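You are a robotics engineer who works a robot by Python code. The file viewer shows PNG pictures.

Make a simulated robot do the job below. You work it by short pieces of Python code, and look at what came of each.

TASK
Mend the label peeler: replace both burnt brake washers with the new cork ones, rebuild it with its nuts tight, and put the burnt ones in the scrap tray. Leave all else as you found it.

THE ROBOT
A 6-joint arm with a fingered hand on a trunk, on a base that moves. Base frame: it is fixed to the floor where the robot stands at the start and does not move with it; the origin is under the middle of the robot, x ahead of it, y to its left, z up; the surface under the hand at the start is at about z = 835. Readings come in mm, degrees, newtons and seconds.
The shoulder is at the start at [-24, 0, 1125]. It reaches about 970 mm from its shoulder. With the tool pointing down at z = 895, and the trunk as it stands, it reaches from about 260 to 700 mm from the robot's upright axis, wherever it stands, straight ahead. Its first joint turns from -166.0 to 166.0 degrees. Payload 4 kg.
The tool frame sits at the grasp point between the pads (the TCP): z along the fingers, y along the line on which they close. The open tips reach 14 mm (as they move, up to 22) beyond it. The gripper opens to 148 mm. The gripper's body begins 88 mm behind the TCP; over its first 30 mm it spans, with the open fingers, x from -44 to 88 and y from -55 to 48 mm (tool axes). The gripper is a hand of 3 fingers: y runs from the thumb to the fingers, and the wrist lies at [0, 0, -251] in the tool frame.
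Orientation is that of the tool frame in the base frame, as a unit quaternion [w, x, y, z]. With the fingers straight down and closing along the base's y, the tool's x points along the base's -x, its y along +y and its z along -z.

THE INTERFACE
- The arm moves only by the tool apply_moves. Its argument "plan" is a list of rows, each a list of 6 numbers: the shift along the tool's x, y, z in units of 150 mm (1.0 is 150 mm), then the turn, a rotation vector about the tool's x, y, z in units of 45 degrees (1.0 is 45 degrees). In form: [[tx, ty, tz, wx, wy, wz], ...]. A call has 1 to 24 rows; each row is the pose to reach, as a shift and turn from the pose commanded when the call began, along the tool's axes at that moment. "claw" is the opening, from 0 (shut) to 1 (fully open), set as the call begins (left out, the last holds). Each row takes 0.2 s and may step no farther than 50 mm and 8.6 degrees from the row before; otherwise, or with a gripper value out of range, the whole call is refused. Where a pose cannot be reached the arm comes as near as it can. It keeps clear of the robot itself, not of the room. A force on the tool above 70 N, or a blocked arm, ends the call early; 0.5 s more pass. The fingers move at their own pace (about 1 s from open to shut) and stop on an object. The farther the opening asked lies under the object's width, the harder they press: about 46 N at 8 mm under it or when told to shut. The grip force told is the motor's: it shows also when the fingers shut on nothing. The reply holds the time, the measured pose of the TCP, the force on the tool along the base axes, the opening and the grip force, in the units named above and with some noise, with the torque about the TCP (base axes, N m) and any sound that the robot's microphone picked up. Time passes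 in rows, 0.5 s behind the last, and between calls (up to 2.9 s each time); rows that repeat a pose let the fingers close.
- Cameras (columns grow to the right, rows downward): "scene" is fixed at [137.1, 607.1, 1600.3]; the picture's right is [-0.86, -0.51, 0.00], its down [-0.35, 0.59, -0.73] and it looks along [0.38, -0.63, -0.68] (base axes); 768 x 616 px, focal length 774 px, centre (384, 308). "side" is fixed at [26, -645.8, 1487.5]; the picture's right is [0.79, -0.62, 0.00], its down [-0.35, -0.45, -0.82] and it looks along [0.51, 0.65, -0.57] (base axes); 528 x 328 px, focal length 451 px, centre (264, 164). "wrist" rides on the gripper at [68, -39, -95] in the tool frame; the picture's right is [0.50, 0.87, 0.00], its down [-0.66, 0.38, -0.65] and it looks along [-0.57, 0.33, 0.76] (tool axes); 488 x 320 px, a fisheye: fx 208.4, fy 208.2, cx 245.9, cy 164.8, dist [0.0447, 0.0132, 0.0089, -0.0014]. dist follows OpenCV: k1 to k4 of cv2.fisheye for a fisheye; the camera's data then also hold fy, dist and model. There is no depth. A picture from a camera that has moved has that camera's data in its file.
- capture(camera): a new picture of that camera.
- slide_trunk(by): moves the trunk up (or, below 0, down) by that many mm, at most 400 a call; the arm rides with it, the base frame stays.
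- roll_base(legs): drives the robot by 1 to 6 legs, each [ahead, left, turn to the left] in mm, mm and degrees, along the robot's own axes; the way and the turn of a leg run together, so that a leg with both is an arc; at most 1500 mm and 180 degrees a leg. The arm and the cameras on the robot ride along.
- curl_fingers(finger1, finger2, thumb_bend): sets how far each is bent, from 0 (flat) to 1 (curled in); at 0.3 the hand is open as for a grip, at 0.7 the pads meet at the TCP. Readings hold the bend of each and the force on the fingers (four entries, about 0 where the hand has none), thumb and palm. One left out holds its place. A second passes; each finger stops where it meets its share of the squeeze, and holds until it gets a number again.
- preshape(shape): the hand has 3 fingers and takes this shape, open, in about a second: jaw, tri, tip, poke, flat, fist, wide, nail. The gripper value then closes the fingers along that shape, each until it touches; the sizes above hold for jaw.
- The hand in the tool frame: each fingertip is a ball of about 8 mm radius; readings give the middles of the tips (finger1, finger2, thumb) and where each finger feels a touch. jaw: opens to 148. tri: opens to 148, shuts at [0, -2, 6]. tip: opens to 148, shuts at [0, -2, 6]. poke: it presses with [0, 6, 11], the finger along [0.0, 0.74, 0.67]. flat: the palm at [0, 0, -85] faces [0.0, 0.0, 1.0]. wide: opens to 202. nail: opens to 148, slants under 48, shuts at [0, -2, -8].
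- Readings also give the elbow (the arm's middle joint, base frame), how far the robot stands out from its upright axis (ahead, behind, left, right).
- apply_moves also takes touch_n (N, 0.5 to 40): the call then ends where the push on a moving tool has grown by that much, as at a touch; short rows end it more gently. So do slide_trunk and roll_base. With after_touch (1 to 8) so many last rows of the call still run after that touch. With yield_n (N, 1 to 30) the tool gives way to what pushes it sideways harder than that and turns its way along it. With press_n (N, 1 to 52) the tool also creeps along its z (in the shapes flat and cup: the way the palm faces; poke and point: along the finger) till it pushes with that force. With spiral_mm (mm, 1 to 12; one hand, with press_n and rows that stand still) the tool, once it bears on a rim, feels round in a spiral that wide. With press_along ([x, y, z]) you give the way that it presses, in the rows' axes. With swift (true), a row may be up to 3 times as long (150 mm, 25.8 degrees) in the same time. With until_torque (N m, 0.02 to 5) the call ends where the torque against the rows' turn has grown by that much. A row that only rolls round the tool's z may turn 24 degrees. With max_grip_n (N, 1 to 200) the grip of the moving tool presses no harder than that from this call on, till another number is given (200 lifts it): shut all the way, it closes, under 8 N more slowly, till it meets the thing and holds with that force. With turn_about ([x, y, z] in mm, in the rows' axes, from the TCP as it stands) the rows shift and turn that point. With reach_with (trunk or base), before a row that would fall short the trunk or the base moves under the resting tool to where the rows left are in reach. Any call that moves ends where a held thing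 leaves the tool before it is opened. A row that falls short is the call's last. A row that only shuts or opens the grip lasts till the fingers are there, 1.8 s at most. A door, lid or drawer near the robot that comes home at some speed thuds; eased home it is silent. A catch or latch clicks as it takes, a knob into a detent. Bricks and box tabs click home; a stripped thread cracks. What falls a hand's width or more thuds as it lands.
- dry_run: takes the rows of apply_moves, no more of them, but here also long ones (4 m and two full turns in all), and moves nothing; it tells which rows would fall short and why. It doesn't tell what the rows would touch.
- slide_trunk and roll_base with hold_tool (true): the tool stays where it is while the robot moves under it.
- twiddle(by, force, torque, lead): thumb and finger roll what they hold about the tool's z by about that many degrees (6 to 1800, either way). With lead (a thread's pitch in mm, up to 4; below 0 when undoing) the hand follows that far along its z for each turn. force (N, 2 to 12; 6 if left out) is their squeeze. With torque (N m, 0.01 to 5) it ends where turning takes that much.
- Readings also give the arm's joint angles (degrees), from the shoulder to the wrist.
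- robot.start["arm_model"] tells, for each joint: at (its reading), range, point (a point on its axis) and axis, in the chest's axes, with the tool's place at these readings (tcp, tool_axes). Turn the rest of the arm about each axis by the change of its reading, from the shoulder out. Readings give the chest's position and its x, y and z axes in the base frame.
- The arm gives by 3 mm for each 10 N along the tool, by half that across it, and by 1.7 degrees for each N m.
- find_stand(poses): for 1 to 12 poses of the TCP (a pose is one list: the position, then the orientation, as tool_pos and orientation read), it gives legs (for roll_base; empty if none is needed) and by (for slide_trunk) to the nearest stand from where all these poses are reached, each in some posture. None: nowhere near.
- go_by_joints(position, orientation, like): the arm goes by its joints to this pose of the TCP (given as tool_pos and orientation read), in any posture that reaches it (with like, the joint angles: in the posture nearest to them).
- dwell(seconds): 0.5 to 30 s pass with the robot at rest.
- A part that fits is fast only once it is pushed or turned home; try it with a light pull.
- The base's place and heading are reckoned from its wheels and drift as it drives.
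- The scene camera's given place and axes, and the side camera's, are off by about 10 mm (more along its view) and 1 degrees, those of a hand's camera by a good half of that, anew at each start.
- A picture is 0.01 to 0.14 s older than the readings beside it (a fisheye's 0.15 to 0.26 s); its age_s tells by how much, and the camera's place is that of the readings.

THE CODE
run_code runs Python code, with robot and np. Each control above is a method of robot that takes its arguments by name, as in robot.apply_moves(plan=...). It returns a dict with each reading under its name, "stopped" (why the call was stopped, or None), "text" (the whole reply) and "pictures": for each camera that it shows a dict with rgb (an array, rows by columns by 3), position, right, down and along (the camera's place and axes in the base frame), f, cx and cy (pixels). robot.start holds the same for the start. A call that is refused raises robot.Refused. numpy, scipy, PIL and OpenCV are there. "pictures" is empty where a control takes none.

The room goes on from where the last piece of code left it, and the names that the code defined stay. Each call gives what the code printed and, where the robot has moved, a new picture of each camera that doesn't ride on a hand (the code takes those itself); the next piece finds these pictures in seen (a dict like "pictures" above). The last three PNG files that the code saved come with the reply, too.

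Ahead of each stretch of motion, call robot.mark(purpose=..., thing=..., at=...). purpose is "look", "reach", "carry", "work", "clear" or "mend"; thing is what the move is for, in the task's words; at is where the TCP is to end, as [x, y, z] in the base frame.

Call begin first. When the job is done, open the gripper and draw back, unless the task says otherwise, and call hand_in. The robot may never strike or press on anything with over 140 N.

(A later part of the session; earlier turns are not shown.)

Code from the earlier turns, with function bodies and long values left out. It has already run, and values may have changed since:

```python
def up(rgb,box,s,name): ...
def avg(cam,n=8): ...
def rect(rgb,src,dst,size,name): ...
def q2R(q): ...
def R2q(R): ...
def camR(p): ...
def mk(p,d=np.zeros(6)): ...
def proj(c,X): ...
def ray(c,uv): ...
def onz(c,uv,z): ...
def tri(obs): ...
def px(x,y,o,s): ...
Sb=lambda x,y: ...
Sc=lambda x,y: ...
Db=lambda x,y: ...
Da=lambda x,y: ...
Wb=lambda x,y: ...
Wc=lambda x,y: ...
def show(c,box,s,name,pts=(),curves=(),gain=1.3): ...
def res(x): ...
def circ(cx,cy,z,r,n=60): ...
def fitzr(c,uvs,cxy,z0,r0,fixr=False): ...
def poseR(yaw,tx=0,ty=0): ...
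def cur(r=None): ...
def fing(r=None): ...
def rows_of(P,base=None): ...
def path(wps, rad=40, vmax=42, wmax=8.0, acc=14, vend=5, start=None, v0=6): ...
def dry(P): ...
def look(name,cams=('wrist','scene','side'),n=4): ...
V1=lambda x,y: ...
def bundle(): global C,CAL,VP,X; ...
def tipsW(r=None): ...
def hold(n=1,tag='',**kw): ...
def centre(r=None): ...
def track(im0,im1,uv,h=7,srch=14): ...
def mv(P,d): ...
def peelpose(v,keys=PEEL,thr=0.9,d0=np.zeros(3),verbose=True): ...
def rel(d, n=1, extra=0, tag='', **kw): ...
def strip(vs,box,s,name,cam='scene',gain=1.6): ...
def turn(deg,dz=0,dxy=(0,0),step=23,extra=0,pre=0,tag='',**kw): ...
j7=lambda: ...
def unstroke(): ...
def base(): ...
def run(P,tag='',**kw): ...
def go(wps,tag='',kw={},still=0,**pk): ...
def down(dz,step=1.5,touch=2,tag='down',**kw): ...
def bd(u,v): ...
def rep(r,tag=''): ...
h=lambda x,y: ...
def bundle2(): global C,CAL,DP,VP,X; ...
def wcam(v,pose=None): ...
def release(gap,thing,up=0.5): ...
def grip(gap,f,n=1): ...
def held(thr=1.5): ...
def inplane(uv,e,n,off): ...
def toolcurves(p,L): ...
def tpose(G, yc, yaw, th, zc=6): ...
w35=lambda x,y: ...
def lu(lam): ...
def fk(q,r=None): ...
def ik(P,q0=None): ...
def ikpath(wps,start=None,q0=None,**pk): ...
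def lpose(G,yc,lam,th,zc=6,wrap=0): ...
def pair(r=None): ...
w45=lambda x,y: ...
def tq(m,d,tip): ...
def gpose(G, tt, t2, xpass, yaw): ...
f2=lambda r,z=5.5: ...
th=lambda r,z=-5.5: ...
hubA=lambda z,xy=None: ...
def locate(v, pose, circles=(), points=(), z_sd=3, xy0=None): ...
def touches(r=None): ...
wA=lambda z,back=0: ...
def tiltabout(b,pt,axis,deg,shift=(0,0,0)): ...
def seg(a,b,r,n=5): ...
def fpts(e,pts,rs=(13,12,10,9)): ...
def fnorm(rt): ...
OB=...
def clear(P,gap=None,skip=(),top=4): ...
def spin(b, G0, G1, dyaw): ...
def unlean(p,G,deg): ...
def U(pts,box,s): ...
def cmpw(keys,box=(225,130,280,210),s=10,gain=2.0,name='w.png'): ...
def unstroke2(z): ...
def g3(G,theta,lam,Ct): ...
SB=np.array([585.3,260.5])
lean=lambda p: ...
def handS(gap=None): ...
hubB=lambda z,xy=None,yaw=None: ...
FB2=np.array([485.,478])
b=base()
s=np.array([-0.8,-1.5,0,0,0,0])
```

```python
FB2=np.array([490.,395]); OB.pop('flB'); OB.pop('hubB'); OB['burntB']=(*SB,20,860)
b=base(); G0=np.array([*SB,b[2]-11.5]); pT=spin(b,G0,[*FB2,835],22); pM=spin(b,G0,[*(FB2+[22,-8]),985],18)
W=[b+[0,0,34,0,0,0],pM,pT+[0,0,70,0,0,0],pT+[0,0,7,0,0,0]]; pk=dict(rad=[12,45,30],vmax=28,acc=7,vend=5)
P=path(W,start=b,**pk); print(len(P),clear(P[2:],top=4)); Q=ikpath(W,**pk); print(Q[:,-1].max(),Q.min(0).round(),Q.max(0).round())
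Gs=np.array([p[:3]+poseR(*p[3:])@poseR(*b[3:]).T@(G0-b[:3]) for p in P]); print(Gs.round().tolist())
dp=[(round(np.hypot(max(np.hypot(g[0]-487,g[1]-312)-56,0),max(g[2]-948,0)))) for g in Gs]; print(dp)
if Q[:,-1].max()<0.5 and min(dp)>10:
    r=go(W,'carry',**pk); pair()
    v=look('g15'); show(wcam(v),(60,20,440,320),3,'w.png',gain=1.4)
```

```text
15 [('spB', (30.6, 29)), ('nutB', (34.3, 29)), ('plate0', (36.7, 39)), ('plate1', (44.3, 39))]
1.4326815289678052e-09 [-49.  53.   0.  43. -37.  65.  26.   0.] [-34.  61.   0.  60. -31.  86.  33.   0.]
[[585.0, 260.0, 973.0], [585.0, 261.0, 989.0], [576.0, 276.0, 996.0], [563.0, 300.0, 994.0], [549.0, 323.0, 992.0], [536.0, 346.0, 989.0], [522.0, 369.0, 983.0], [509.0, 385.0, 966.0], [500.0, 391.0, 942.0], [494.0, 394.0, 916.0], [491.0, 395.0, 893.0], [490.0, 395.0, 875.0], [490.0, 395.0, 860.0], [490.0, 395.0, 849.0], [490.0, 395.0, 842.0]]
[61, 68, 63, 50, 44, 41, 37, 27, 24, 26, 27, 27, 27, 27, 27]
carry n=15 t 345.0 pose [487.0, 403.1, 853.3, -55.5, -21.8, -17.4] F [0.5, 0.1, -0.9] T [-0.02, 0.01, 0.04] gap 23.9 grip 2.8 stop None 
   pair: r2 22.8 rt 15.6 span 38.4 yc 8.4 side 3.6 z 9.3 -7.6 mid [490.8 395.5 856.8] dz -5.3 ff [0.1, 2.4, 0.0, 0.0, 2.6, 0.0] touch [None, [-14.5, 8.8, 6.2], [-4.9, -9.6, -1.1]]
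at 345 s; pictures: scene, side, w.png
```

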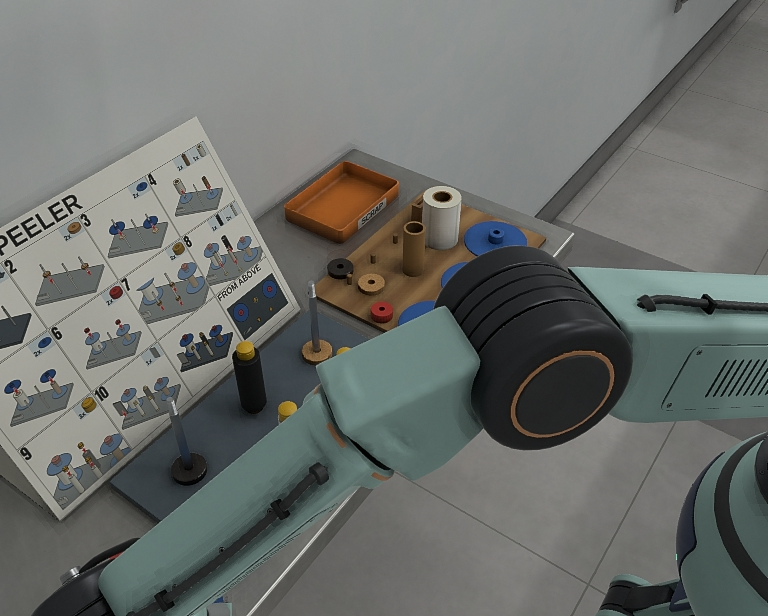

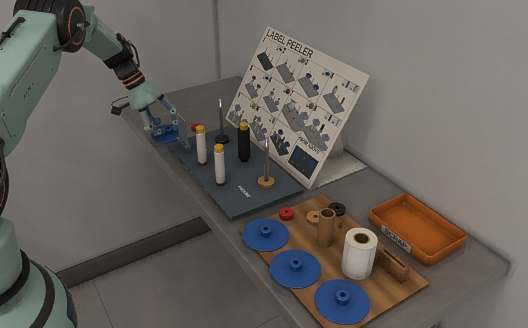

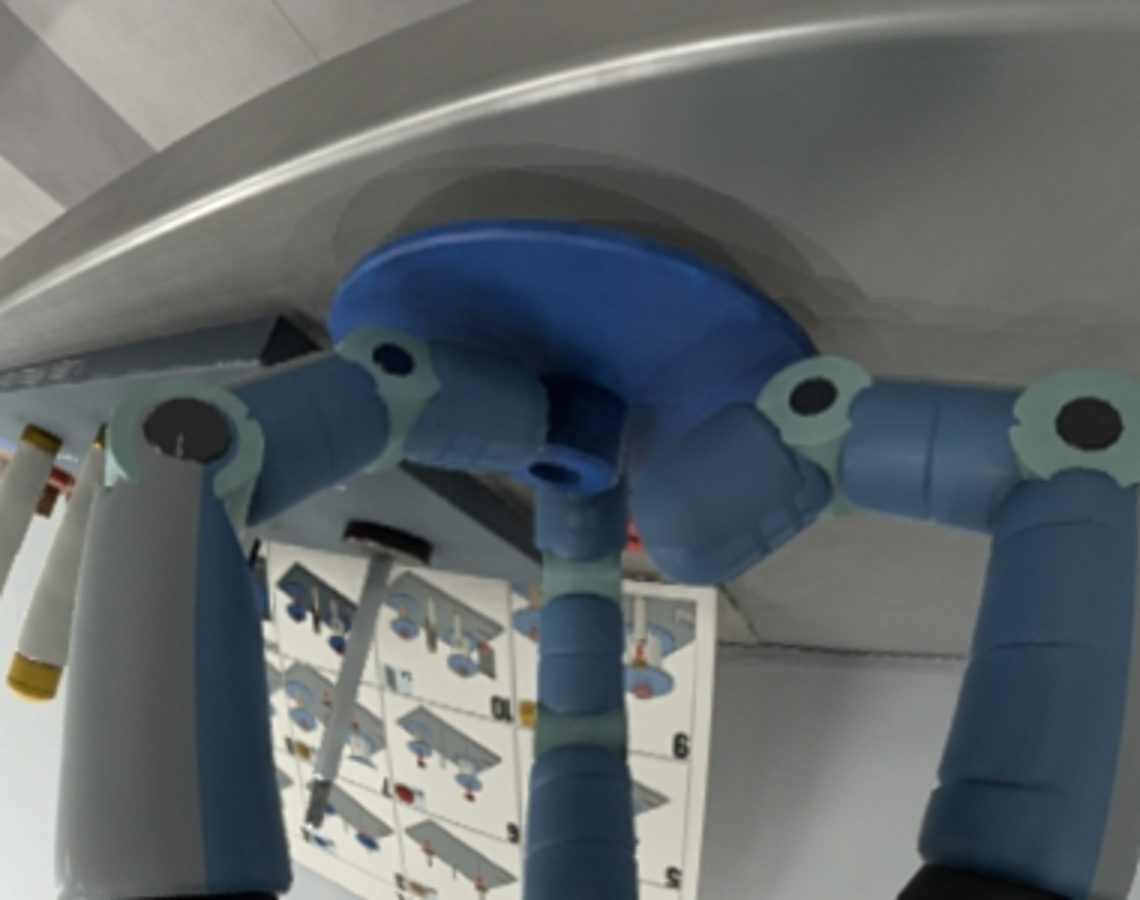

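```python
r=down(10,step=1.5,touch=2); pair(); touches()
if r['stopped'] or r['contact_force'][2]>1:
    FB2=tipsW()[1:].mean(0)[:2]; print('FB2',FB2)
    b=base(); robot.mark(purpose='clear',thing='lower flange',at=[float(b[0]),float(b[1]),900.0])
    r=rep(robot.curl_fingers(finger2=0.552,thumb_bend=0.512),'open'); pair()
    OB['FB2']=(*FB2,50,840); OB['FB2h']=(*FB2,12,854)
    pA=np.array([558.3,17.5,852.8,-261.2,26.6,4.0]); pB0=tiltabout(np.r_[pA[:3],pA[3]+0,pA[4:]],np.array([561.8,31.0,850]),[0,0,1],92,(0,0,0)); pB0=tiltabout(pB0,np.array([561.8,31.0,850]),[0,0,1],92,np.r_[SB-[561.8,31.0],0])
    pB0[:2]-=1.5*lu(103); print(pB0.round(1),lean(pB0))
    wB=lambda z: np.r_[pB0[:2],z,pB0[3:]]
    robot.mark(purpose='reach',thing='burnt brake washer',at=[float(x) for x in pB0[:3]])
    b=base(); W=[np.r_[b[:2]+[5,3],985,b[3:]],wB(1022)+[-8,12,0,0,0,0],wB(985),wB(872)]; pk=dict(rad=[55,22,10],vmax=36,acc=10,vend=4)
    P=path(W,start=b,**pk); print(len(P),clear(P[1:],top=4)); Q=ikpath(W,**pk); print(Q[:,-1].max(),Q.min(0).round(),Q.max(0).round())
    for p in P: print(p[:3].round(),clear(p,top=1))
```

```text
down t 347.1 pose [487.8, 402.7, 846.2, -55.5, -21.7, -17.5] F [0.3, 0.7, 1.3] T [0.0, -0.05, 0.02] gap 26.1 grip 2.0 stop stopped in row 7: the force on the tool changed by as much as was asked; the commanded pose now lies on the row's line, as far along as the tool got {'stopped in row 7': "the force on the tool changed by as much as was asked; the commanded pose now lies on the row's line, as far along as the tool got"}
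   pair: r2 19.7 rt 18.5 span 36.7 yc 9.2 side 1.0 z 9.2 -6.1 mid [489.4 393.7 848.7] dz -5.2 ff [0.0, 2.5, 0.1, 0.0, 0.9, 0.1] touch [None, [-14.3, 11.0, 12.4], [-3.3, -11.8, -4.1]]
    f2 touch world [507.5 394.  842.3] rel tip [-0.1  0.3 -3.8]
    th touch world [478.6 395.  851. ] rel tip [ 7.4  1.2 -0.3]
FB2 [489.38106508 393.74747141]
open t 348.4 pose [487.8, 402.7, 846.0, -55.5, -21.8, -17.4] F [-0.7, 0.2, -0.4] T [-0.03, 0.01, 0.02] gap 35.6 grip 0.1 stop None {'mean force': [0.22, -0.11, 0.09]}
   pair: r2 35.7 rt 29.7 span 58.0 yc 16.2 side 2.7 z 6.1 -4.8 mid [490.8 387.9 852.4] dz 6.4 ff [0.1, 0.0, 0.0, 0.0, 0.1, 0.0] touch None
[588.2 272.7 852.8 -77.2 -26.3  -5.8] (102.6, 26.9)
16 [('spB', (9.9, 59)), ('burntB', (10.5, 44)), ('plate8', (16.8, 9)), ('plate7', (17.7, 9))]
3.873310561175458e-10 [-49.  52.   0.  35. -37.  66.  24.   0.] [-33.  67.   0.  59. -29.  91.  32.   0.]
[488. 403. 856.] [('FB2h', (7.4, 44))]
[489. 403. 876.] [('FB2h', (21.5, 44))]
[490. 404. 905.] [('FB2h', (48.5, 44))]
[491. 404. 939.] [('peel5', (63.8, 39))]
[499. 396. 972.] [('peel5', (62.8, 39))]
[515. 375. 993.] [('peel5', (59.1, 43))]
[ 534.  348. 1003.] [('peel5', (57.3, 43))]
[ 554.  321. 1011.] [('spB', (44.3, 29))]
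[ 574.  293. 1018.] [('spB', (39.4, 29))]
[586. 276. 994.] [('spB', (21.7, 29))]
[588. 273. 961.] [('spB', (12.7, 44))]
[588. 273. 932.] [('spB', (12.7, 44))]
[588. 273. 908.] [('spB', (12.7, 44))]
[588. 273. 891.] [('spB', (12.7, 44))]
[588. 273. 879.] [('spB', (10.9, 59))]
[588. 273. 872.] [('spB', (9.9, 59))]
at 348 s; pictures: scene, side
```

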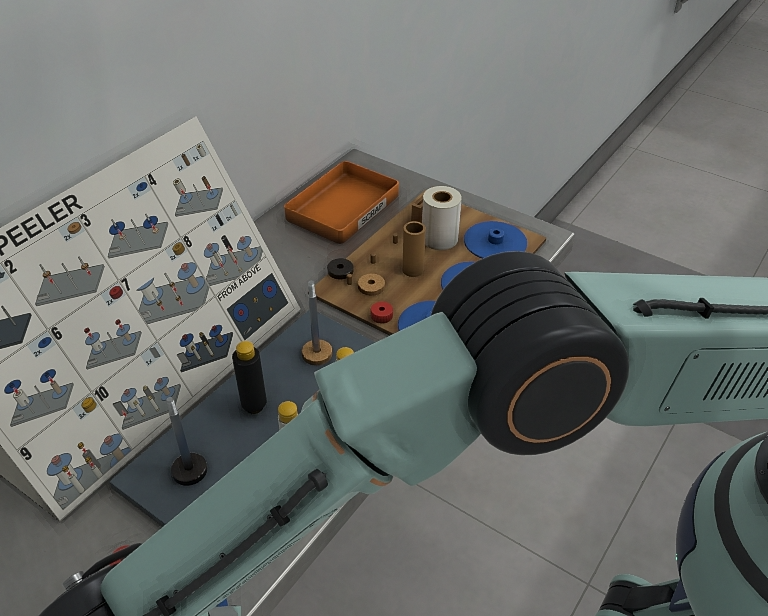

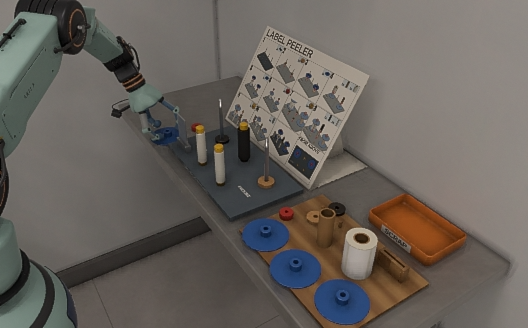

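```python
r=go(W,'reach',**pk); pair()
v=look('b0'); c=wcam(v,base()); show(c,(190,100,300,200),10,'w.png',curves=[circ(*SB,858.5,20),circ(*SB,850,20),circ(*SB,858.5,5.3,20)],gain=2.2)
cmpw(['a5','b0'],box=(150,70,370,270),s=3,gain=1.8,name='w2.png')
```

```text
reach n=16 t 352.1 pose [586.6, 273.1, 871.5, -77.0, -26.3, -6.1] F [-0.3, -0.5, 0.2] T [-0.03, 0.01, 0.0] gap 35.3 grip 0.0 stop None 
   pair: r2 35.7 rt 30.2 span 58.2 yc 16.5 side 2.5 z 6.1 -5.1 mid [583.9 258.  878.1] dz 3.9 ff [0.0, 0.1, 0.0, 0.0, 0.0, 0.0] touch None
at 352 s; pictures: scene, side, w.png, w2.png
```

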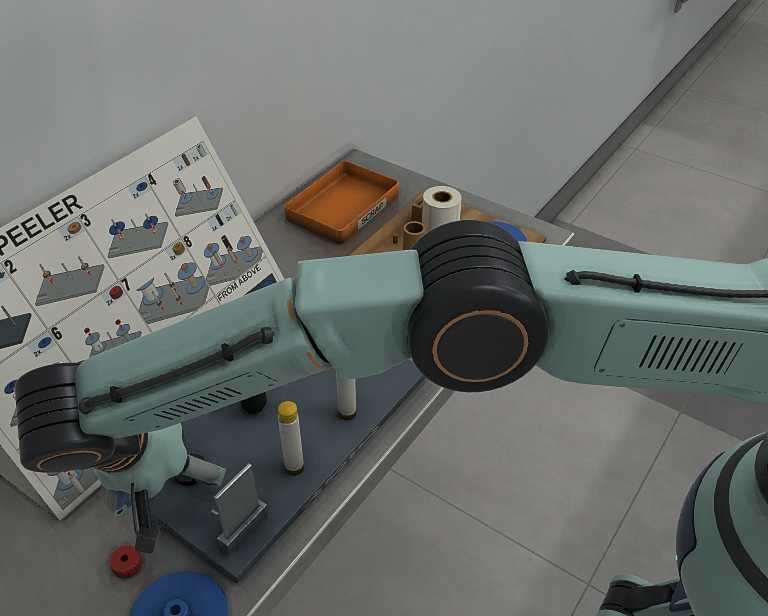

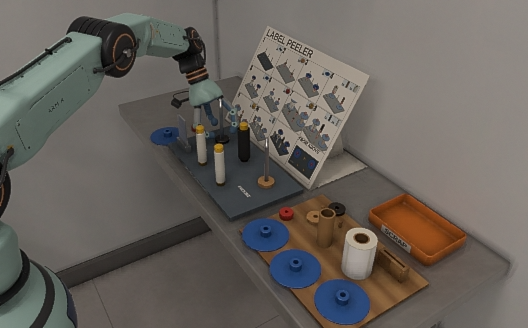

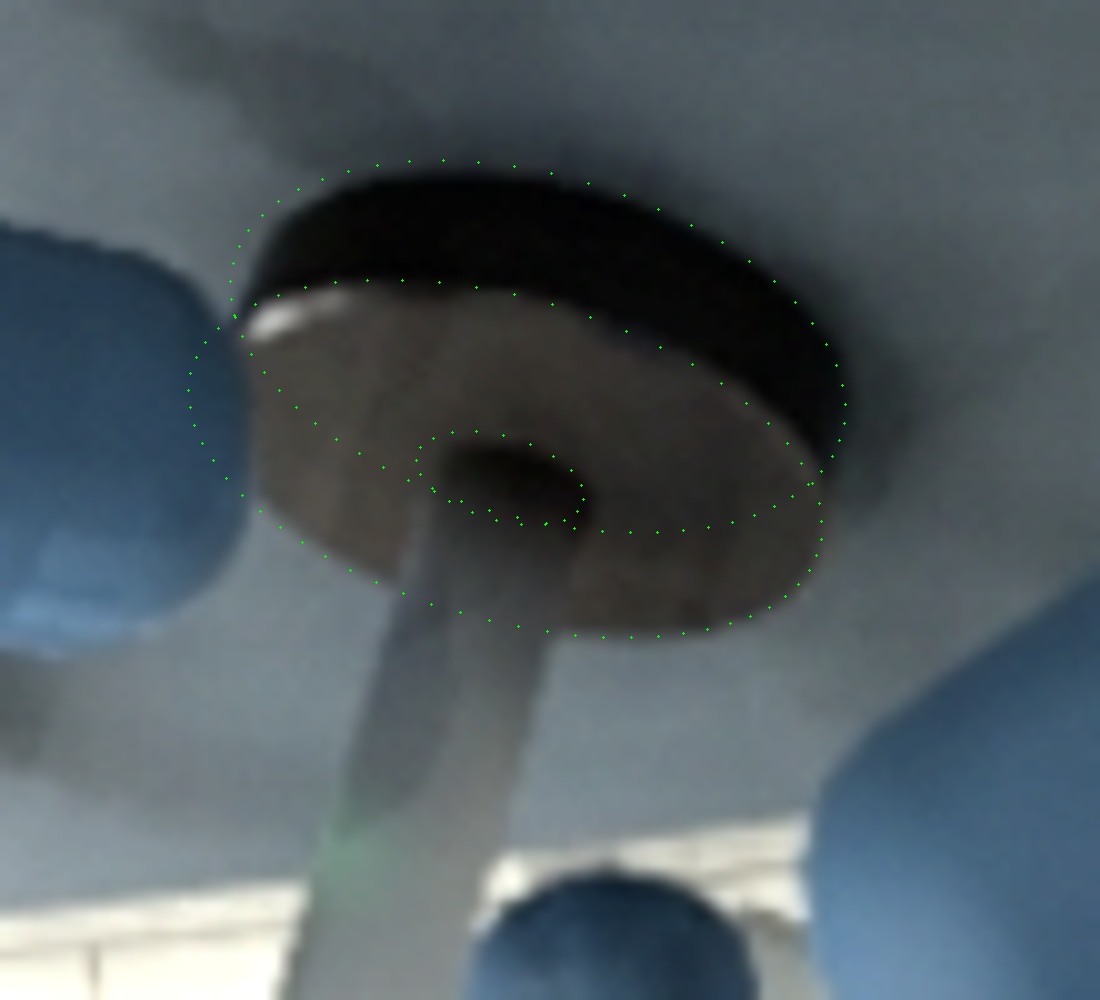

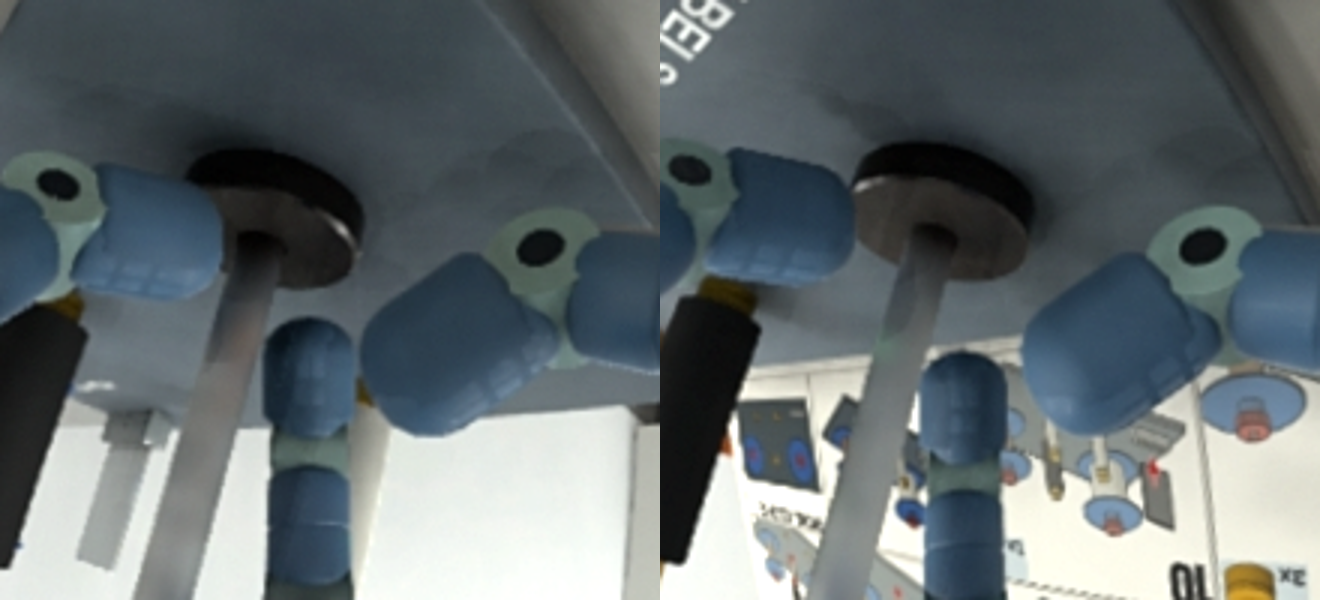

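```python
r=run([wB(z) for z in (866,861,857.5,855.5,854.3,853.3,852.4,851.6,850.8)],'down',touch_n=1.8,max_grip_n=10); pair(); touches()
b=base(); r=run([b+[0,0,-0.9,0,0,0]],'seat'); pair(); touches()
r=rep(robot.curl_fingers(finger2=0.6,thumb_bend=0.541),'curl'); pair(); touches(); fing()
v=look('b1'); cmpw(['a7','b1'],box=(170,100,330,230),s=4,gain=2.0)
```

```text
down t 354.6 pose [590.1, 272.8, 852.9, -77.0, -26.1, -6.3] F [0.3, -0.2, 0.8] T [0.02, 0.05, -0.01] gap 33.1 grip 0.3 stop stopped in row 9: the force on the tool changed by as much as was asked; the commanded pose now lies on the row's line, as far along as the tool got {'stopped in row 9': "the force on the tool changed by as much as was asked; the commanded pose now lies on the row's line, as far along as the tool got"}
   pair: r2 35.7 rt 30.0 span 58.8 yc 16.4 side 2.6 z 6.1 -8.6 mid [587.3 258.5 861. ] dz 0.9 ff [0.7, 0.0, 0.1, 0.0, 0.0, 0.1] touch [[38.0, 19.2, -17.6], None, None]
    f1 touch world [599.3 317.9 851.5] rel tip [  7.2  14.  -24.1]
seat t 354.9 pose [590.1, 272.8, 852.9, -77.0, -26.1, -6.3] F [-0.1, 1.1, 0.0] T [0.03, 0.0, -0.02] gap 32.9 grip 0.1 stop None 
   pair: r2 35.7 rt 28.9 span 58.1 yc 16.0 side 3.0 z 6.1 -8.8 mid [587.8 258.8 861. ] dz 0.8 ff [0.5, 0.1, 0.1, 0.1, 0.0, 0.1] touch [[37.9, 19.2, -18.4], None, None]
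    f1 touch world [599.3 318.2 852.3] rel tip [  7.1  14.3 -23.3]
curl t 356.0 pose [586.9, 273.8, 854.7, -77.1, -26.5, -6.3] F [-3.5, 1.0, 3.2] T [-0.11, -0.12, -0.08] gap 30.3 grip 5.2 stop None {'mean force': [-2.52, 0.85, 1.8]}
   pair: r2 32.2 rt 25.0 span 51.8 yc 14.4 side 2.9 z 6.9 -8.3 mid [585.  261.  861.7] dz -0.4 ff [0.0, 4.6, 0.0, 0.0, 6.7, 0.1] touch [None, [-25.5, 17.6, 12.2], [-5.2, -20.2, -1.4]]
    f2 touch world [610.4 250.2 855.6] rel tip [ 1.9  0.3 -5.9]
    th touch world [568.1 265.4 858.2] rel tip [ 6.5 -6.7 -3.7]
   bend [0.78, 0.56, 0.54] ff [0.0, 4.6, 0.0, 0.0, 6.7, 0.1] tips [[17.6, 9.0, -33.1], [-28.1, 15.7, 6.9], [0.2, -25.0, -8.3]] j [-33.3, 68.3, 0.0, 40.2, -30.4, 77.1, 30.5]
at 356 s; pictures: scene, side, w.png
```

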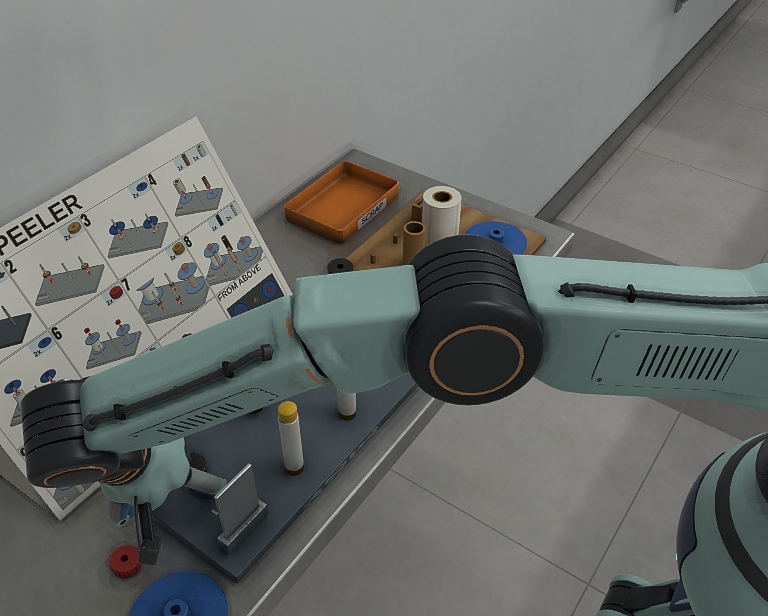

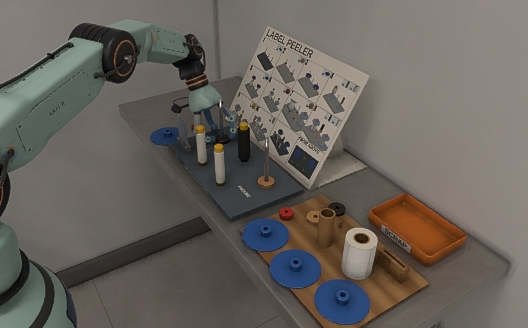

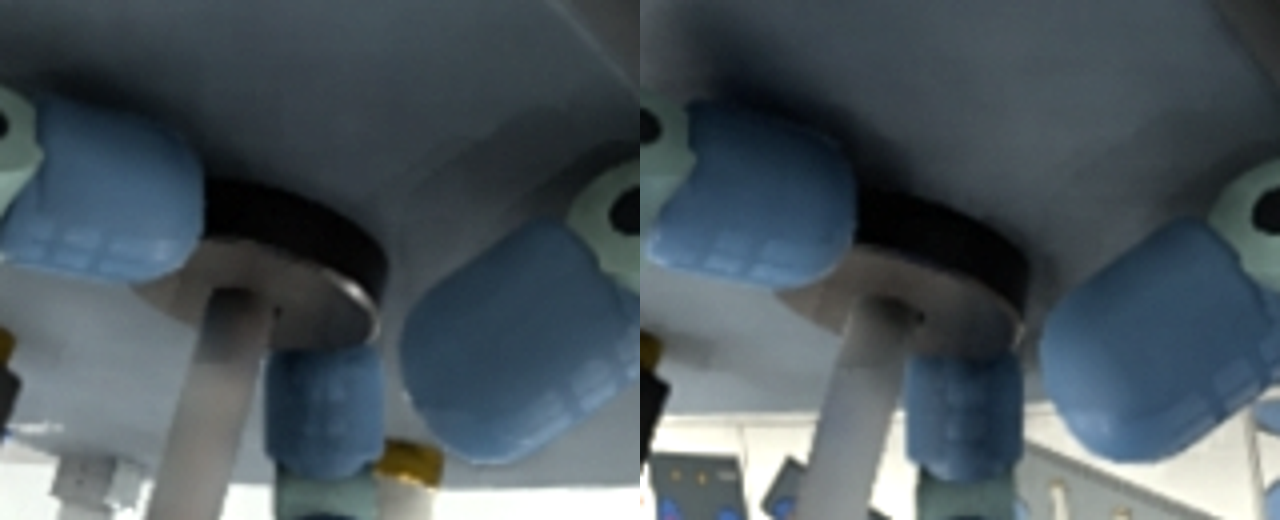

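```python
BB=np.array([488.,485]); b=base(); robot.mark(purpose='carry',thing='burnt brake washer',at=[*[float(x) for x in BB],842.0])
s=np.array([-1.0,0.2,0,0,0,0])
r=run([b+s*min(1,(i+1)/2)+[0,0,z,0,0,0] for i,z in enumerate((1.5,4,10,20,31,42,50,54))],'lift'); pair(); touches(); fing()
v=look('b2'); cmpw(['a8','b2'],box=(170,100,330,230),s=4,gain=1.8)
```

```text
lift t 358.0 pose [586.9, 273.7, 906.8, -76.8, -26.1, -6.3] F [0.4, 1.2, -1.5] T [0.01, 0.03, -0.01] gap 30.4 grip 4.9 stop None 
   pair: r2 33.2 rt 25.0 span 52.5 yc 15.0 side 3.2 z 7.2 -8.3 mid [585.2 260.2 913.9] dz -0.4 ff [0.0, 4.4, 0.0, 0.0, 5.6, 0.0] touch [None, [-24.2, 10.8, 7.1], [-5.3, -19.7, -0.7]]
    f2 touch world [603.1 252.  911.4] rel tip [-5.7  3.4 -2.2]
    th touch world [568.7 264.9 909.8] rel tip [ 7.1 -6.9 -4.3]
   bend [0.78, 0.57, 0.54] ff [0.0, 4.4, 0.0, 0.0, 5.6, 0.0] tips [[17.6, 9.0, -33.1], [-29.3, 15.6, 7.2], [0.2, -25.0, -8.3]] j [-33.5, 63.3, 0.0, 41.7, -29.8, 80.3, 28.7]
at 358 s; pictures: scene, side, w.png
```

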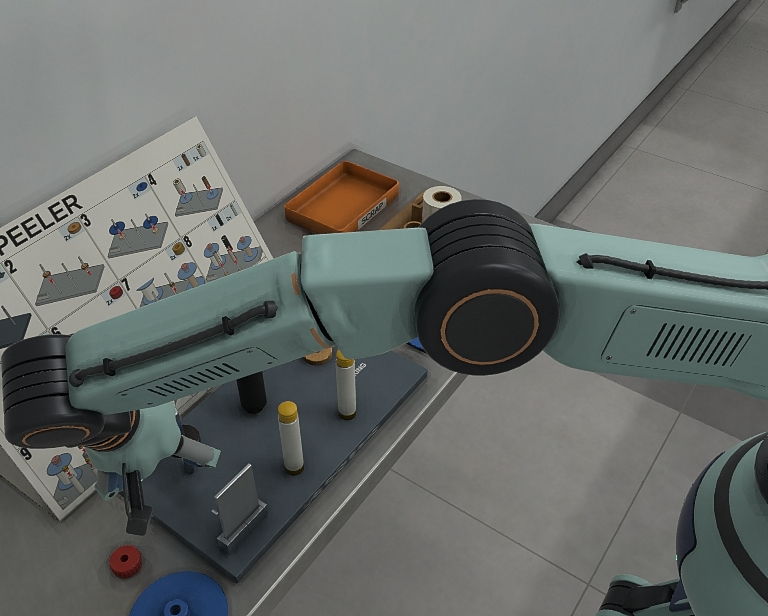

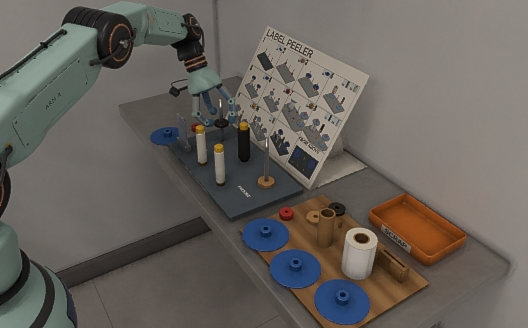

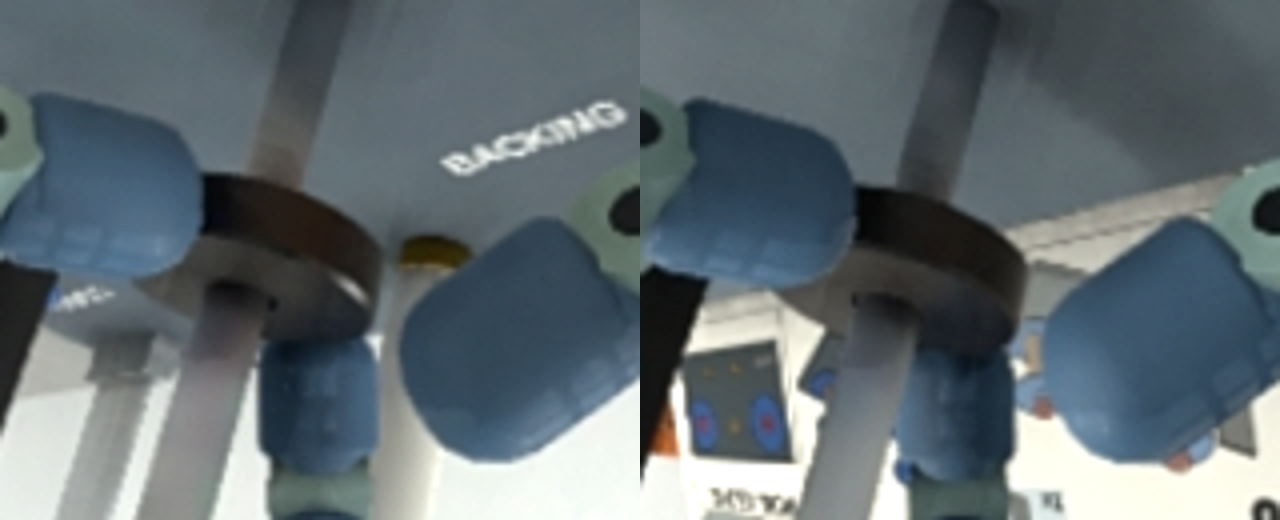

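```python
b=base(); Rb=poseR(*b[3:]); c2=b[:3]+Rb@[-23.5,9.9,7.3]; ct=b[:3]+Rb@[-5.3,-20.2,-0.6]; ax=c2-ct; ax[2]=0; m=(c2+ct)/2
cand=[tiltabout(b,m,ax,s_*25) for s_ in (1,-1)]; sg=1 if np.hypot(*cand[0][4:])<np.hypot(*cand[1][4:]) else -1
P=[tiltabout(b,m,ax,sg*a) for a in (2,6,11,16,20.5,23.7,25)]; print(P[-1].round(1),lean(P[-1]))
q=None
for p in P: q,e=ik(p,q)
print(q.round(),e, 'f1 at r=14:',(P[-1][:3]+poseR(*P[-1][3:])@[12.1,7,6]).round(1),'contact mid',m.round(1))
r=rep(robot.curl_fingers(finger1=0.4),'unfold'); fing(); pair()
if min(r['finger forces'][1],r['finger forces'][4])>1.5:
    r=run(P,'roll'); fing(); pair(); touches()
v=look('b3'); show(wcam(v),(120,60,400,300),4,'w.png',gain=1.6)
```

```text
[589.1 273.1 912.6 -80.2  -3.1 -14.4] (168.0, 14.7)
[-28.  45.   0.  73. -18.  44.  29.] 2.7853275241795927e-12 f1 at r=14: [595.4 285.9 907.3] contact mid [587.3 257.8 909.5]
unfold t 359.0 pose [587.6, 273.9, 906.5, -76.8, -26.0, -6.4] F [-1.2, -0.6, -0.4] T [0.0, 0.07, -0.03] gap 30.6 grip 5.9 stop None {'mean force': [-0.43, 0.34, -0.24]}
   bend [0.72, 0.58, 0.54] ff [0.0, 5.6, 0.1, 0.0, 6.4, 0.0] tips [[21.9, 12.1, -25.0], [-25.3, 17.3, 6.2], [0.2, -25.0, -8.3]] j [-33.5, 63.2, 0.0, 41.7, -29.8, 80.3, 28.7]
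   pair: r2 30.6 rt 25.0 span 51.5 yc 12.8 side 2.9 z 6.2 -8.3 mid [586.3 262.6 913.1] dz -1.2 ff [0.0, 5.6, 0.1, 0.0, 6.4, 0.0] touch [None, [-21.1, 11.9, 7.1], [-4.9, -20.2, -0.3]]
roll t 361.1 pose [588.6, 274.8, 912.6, -80.5, -3.1, -14.4] F [0.0, 0.2, 0.0] T [0.0, 0.03, 0.02] gap 31.4 grip 0.0 stop stopped in row 7: the held thing left the tool; the commanded pose is now the measured one {'stopped in row 7': 'the held thing left the tool; the commanded pose is now the measured one'}
   bend [0.67, 0.6, 0.54] ff [0.0, 0.0, 0.0, 0.0, 0.1, 0.0] tips [[24.0, 13.9, -18.3], [-22.6, 13.0, 5.8], [0.2, -25.0, -8.3]] j [-27.9, 45.3, 0.0, 73.7, -18.6, 44.3, 30.0]
   pair: r2 26.1 rt 25.0 span 46.5 yc 12.7 side 0.4 z 5.8 -8.3 mid [584.3 262.8 913.4] dz -2.5 ff [0.0, 0.0, 0.0, 0.0, 0.1, 0.0] touch None
at 361 s; pictures: scene, side, w.png
```

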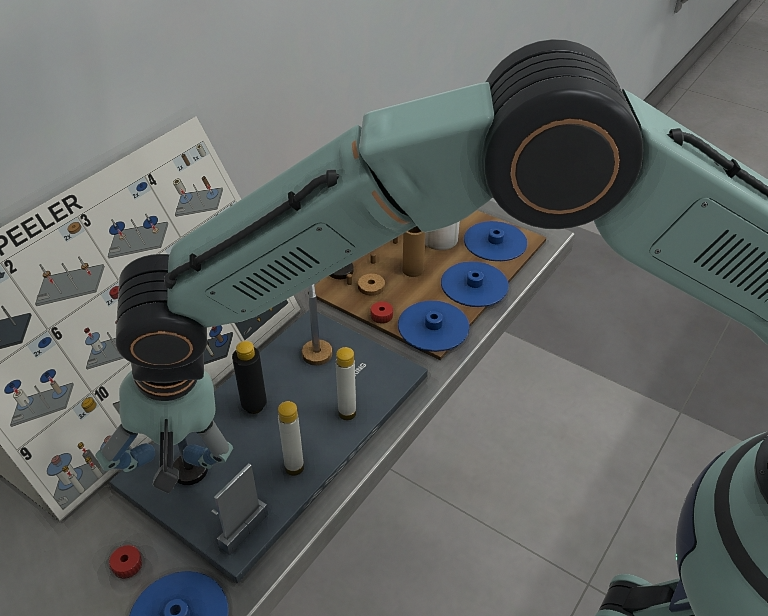

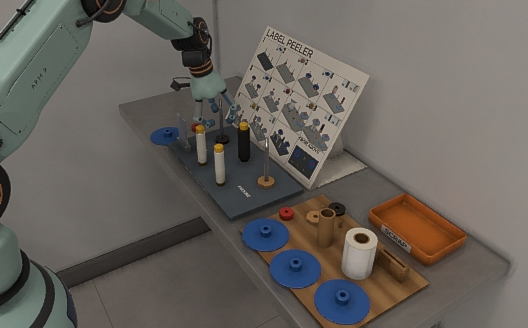

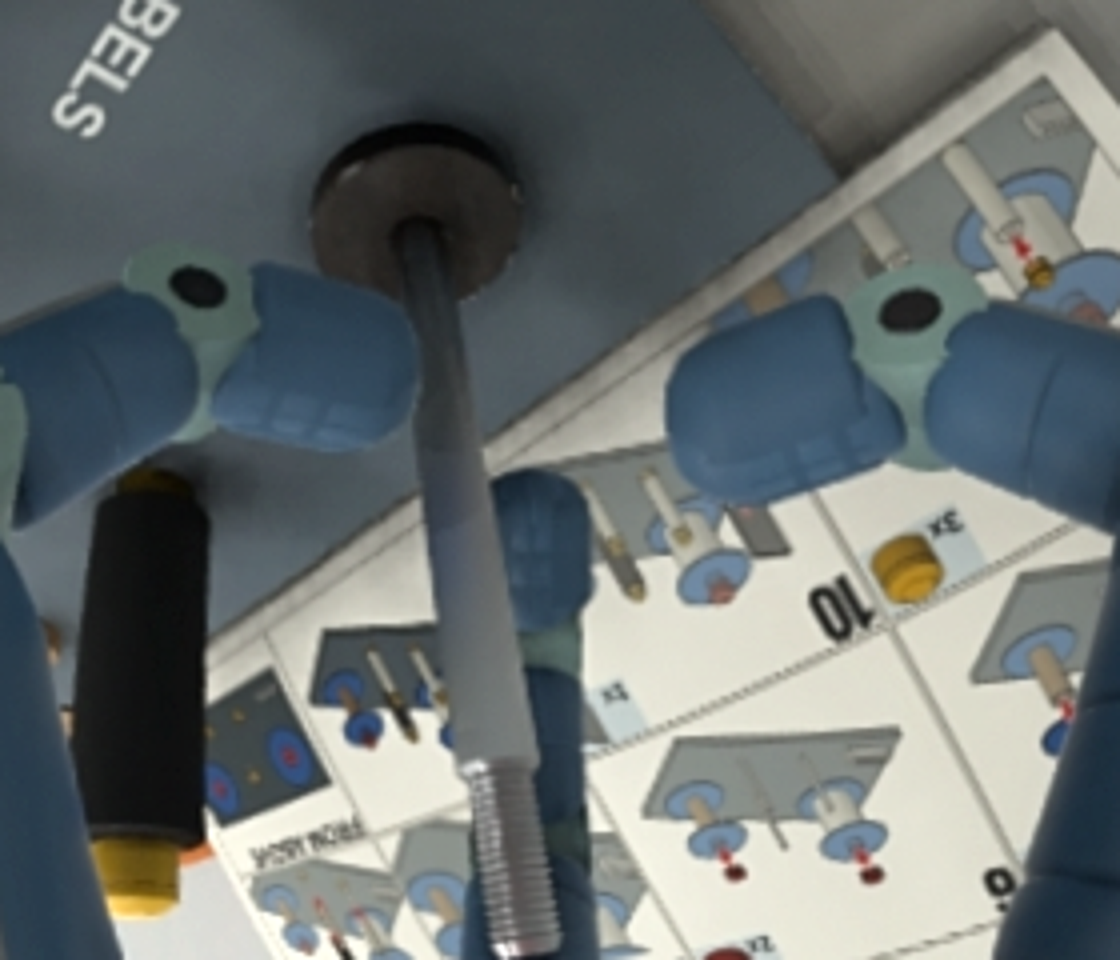

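```python
b=base(); robot.mark(purpose='mend',thing='burnt brake washer',at=[float(x) for x in pB0[:3]])
W=[np.r_[b[:2],975,b[3:]],wB(1008)]; pk=dict(rad=20,vmax=30,acc=10,vend=5)
r=go(W,'up',kw=dict(max_grip_n=60),**pk)
r=rep(robot.preshape(shape='poke'),'poke')
r=rep(robot.curl_fingers(finger2=0.552,thumb_bend=0.512),'curl'); fing()
if r['bend'][1]>0.62:
    r=rep(robot.dwell(seconds=0.8),'wait'); fing()
pair()
```

```text
up n=8 t 363.2 pose [588.3, 271.5, 1006.9, -77.2, -26.4, -5.8] F [-0.1, -0.3, 0.4] T [-0.02, 0.02, 0.02] gap 72.9 grip 0.0 stop None 
poke t 364.1 pose [588.4, 271.6, 1006.7, -77.2, -26.5, -5.9] F [-0.6, -0.9, 0.3] T [-0.01, -0.02, 0.02] gap 0.0 grip 0.1 stop None 
curl t 365.4 pose [588.4, 271.6, 1006.7, -77.2, -26.5, -5.9] F [-0.7, 0.3, -0.4] T [0.03, 0.02, -0.01] gap 46.7 grip 0.0 stop None {'mean force': [0.08, 0.27, -0.11]}
   bend [0.78, 0.64, 0.36] ff [0.0, 0.0, 0.1, 0.0, 0.1, 0.0] tips [[16.4, 8.9, -31.9], [-20.9, 11.9, -2.1], [0.0, -38.7, 3.0]] j [-34.0, 58.2, 0.0, 35.3, -29.4, 90.9, 23.7]
wait t 366.2 pose [588.4, 271.6, 1006.7, -77.2, -26.5, -5.9] F [0.5, -0.6, 0.2] T [-0.02, -0.01, -0.02] gap 39.7 grip 0.0 stop None {'mean force': [-0.05, 0.01, -0.02]}
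   bend [0.78, 0.55, 0.4] ff [0.0, 0.0, 0.1, 0.0, 0.0, 0.1] tips [[16.4, 8.9, -31.9], [-30.9, 17.7, 6.5], [-0.2, -31.8, -1.2]] j [-34.0, 58.2, 0.0, 35.3, -29.4, 90.9, 23.7]
   pair: r2 35.6 rt 31.8 span 58.8 yc 17.0 side 1.7 z 6.5 -1.2 mid [ 584.9  255.4 1011.4] dz 7.1 ff [0.0, 0.0, 0.1, 0.0, 0.0, 0.1] touch None
at 366 s; pictures: scene, side
```

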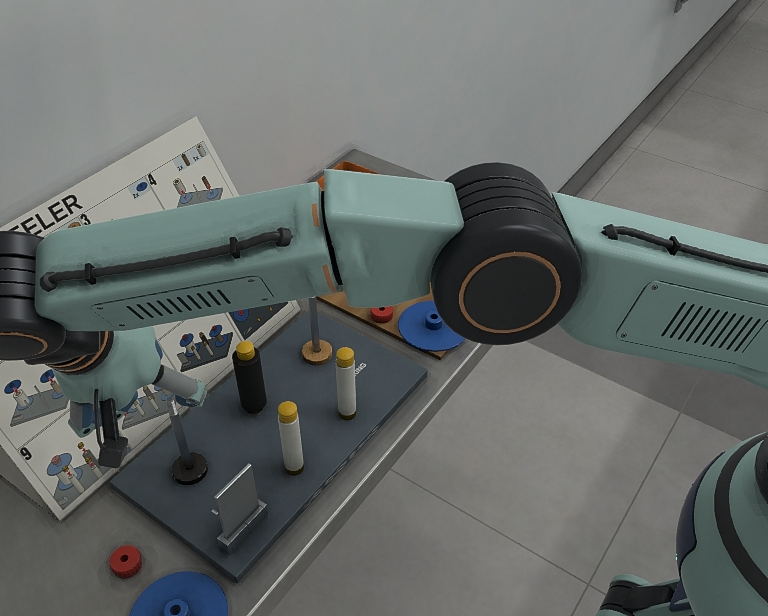

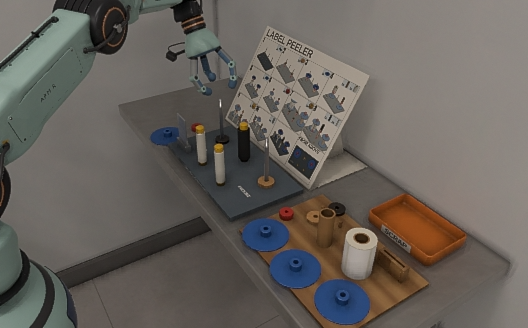

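```python
Rb=poseR(*pB0[3:]); c2=pB0[:3]+Rb@[-23.5,9.9,7.3]; ct=pB0[:3]+Rb@[-5.3,-20.2,-0.6]; ax=c2-ct; ax[2]=0
pB1=tiltabout(pB0,(c2+ct)/2,ax,sg*1.0,(-0.6,0.9,0)); print(pB1.round(1),lean(pB1)); wB=lambda z: np.r_[pB1[:2],z,pB1[3:]]
r=go([wB(862)],'down',vmax=30,acc=9,vend=4); pair()
r=run([wB(z) for z in (858.5,856,854.5,853.3,852.3,851.4,850.6)],'down',touch_n=2.0,max_grip_n=9); pair(); touches()
b=base(); r=run([b+[0,0,-0.6,0,0,0]],'seat') if not r.get('touch') else r
r=rep(robot.curl_fingers(finger2=0.595,thumb_bend=0.54),'curl'); pair(); touches(); fing()
v=look('b4'); cmpw(['b1','b4'],box=(170,100,330,230),s=4,gain=2.0)
```

```text
[587.6 273.7 853.1 -77.3 -25.3  -6.2] (103.7, 26.1)
down n=9 t 368.3 pose [587.3, 272.5, 862.7, -77.4, -25.5, -6.1] F [0.0, -0.4, 0.4] T [0.0, 0.0, 0.01] gap 39.7 grip 0.3 stop None 
   pair: r2 35.6 rt 31.8 span 58.8 yc 17.0 side 1.7 z 6.5 -1.2 mid [583.7 256.2 867.1] dz 7.0 ff [0.0, 0.1, 0.1, 0.0, 0.0, 0.0] touch None
down t 369.4 pose [587.7, 271.7, 859.1, -77.3, -25.4, -6.2] F [-0.4, 0.1, 0.1] T [-0.03, -0.02, 0.0] gap 39.7 grip 0.1 stop stopped in row 3: the force on the tool changed by as much as was asked; the commanded pose now lies on the row's line, as far along as the tool got {'stopped in row 3': "the force on the tool changed by as much as was asked; the commanded pose now lies on the row's line, as far along as the tool got"}
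   pair: r2 35.6 rt 33.8 span 60.3 yc 17.9 side 1.1 z 6.5 -3.7 mid [583.1 255.3 864.8] dz 4.3 ff [0.0, 0.0, 0.0, 0.1, 0.1, 0.0] touch None
seat t 369.7 pose [587.8, 271.8, 859.2, -77.3, -25.4, -6.2] F [-0.9, 0.3, 0.3] T [0.01, -0.01, 0.02] gap 39.7 grip 0.0 stop None 
curl t 371.0 pose [587.7, 271.7, 859.4, -77.4, -25.4, -6.2] F [-0.2, 0.0, -0.2] T [-0.01, -0.03, 0.0] gap 32.8 grip 0.5 stop None {'mean force': [0.11, 0.18, 0.3]}
   pair: r2 29.2 rt 27.4 span 50.5 yc 14.1 side 1.0 z 6.1 -6.1 mid [584.1 259.2 865. ] dz 0.2 ff [0.0, 0.9, 0.0, 0.1, 0.9, 0.1] touch [None, [-19.8, 9.8, 9.6], [-4.3, -21.8, 1.3]]
    f2 touch world [602.1 252.4 859.6] rel tip [-5.7  1.9 -5.5]
    th touch world [567.4 262.6 859.9] rel tip [ 7.  -5.3 -4.9]
   bend [0.78, 0.59, 0.54] ff [0.0, 0.9, 0.0, 0.1, 0.9, 0.1] tips [[16.4, 8.9, -31.9], [-25.0, 15.0, 6.1], [-0.5, -27.4, -6.1]] j [-32.9, 66.7, 0.0, 42.3, -29.6, 76.0, 30.7]
at 371 s; pictures: scene, side, w.png
```

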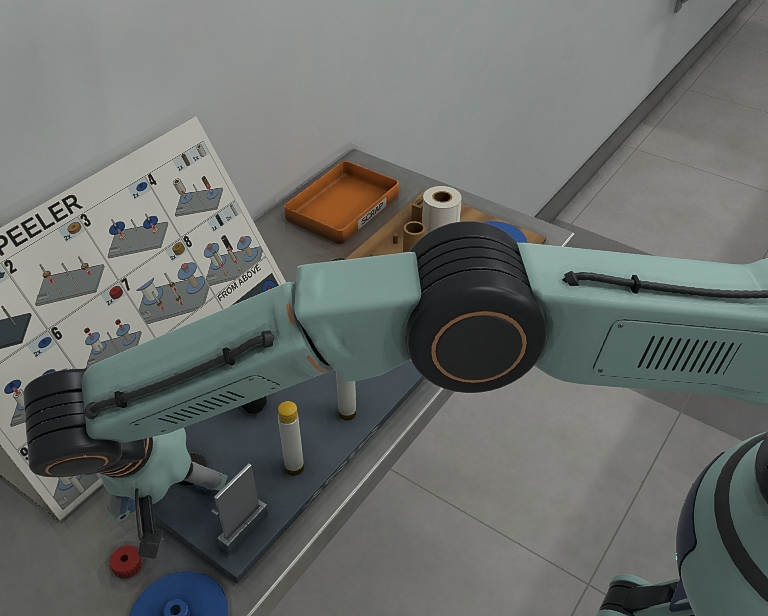

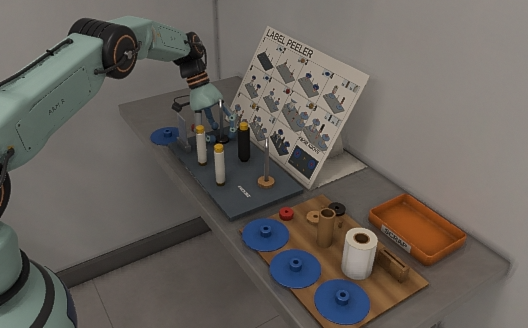

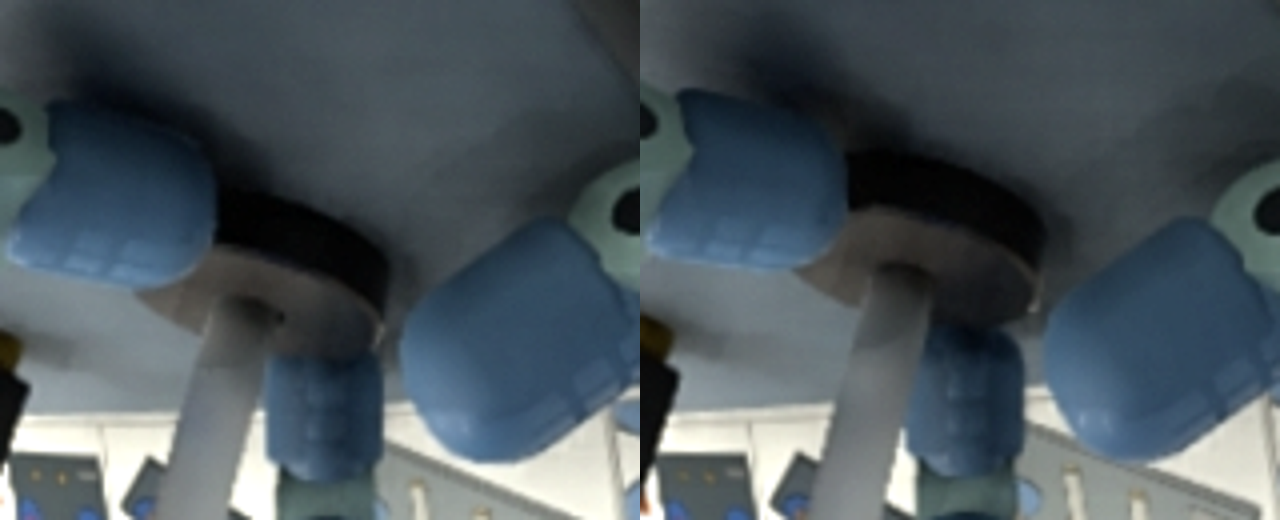

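```python
r=rep(robot.curl_fingers(finger2=0.556,thumb_bend=0.514),'open'); pair()
b=base(); s=np.array([0.5,1.2,0,0,0,0])
r=run([b+s+[0,0,-d,0,0,0] for d in (2.2,4,5.3,6.3,7.2,8.0)],'down',touch_n=2.2); pair(); touches()
v=look('b5'); cmpw(['a6','b5'],box=(170,100,330,230),s=4,gain=2.0)
```

```text
open t 371.9 pose [585.2, 272.5, 858.7, -77.3, -25.4, -6.2] F [-0.4, -0.4, -0.2] T [0.01, 0.02, -0.01] gap 34.2 grip 0.1 stop None {'mean force': [0.33, -0.02, 0.08]}
   pair: r2 36.2 rt 30.0 span 59.0 yc 16.4 side 2.6 z 5.9 -7.2 mid [582.4 257.8 866.1] dz 2.5 ff [0.0, 0.0, 0.0, 0.0, 0.0, 0.1] touch None
down t 373.4 pose [587.7, 273.8, 853.8, -77.3, -25.4, -6.2] F [1.1, 0.2, 0.1] T [0.02, 0.01, 0.0] gap 34.4 grip 0.1 stop stopped in row 5: the force on the tool changed by as much as was asked; the commanded pose now lies on the row's line, as far along as the tool got {'stopped in row 5': "the force on the tool changed by as much as was asked; the commanded pose now lies on the row's line, as far along as the tool got"}
   pair: r2 36.2 rt 31.9 span 60.4 yc 17.3 side 2.0 z 5.9 -8.6 mid [583.9 258.9 862. ] dz 0.9 ff [0.0, 0.1, 0.0, 0.1, 0.0, 0.0] touch None
at 373 s; pictures: scene, side, w.png
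```

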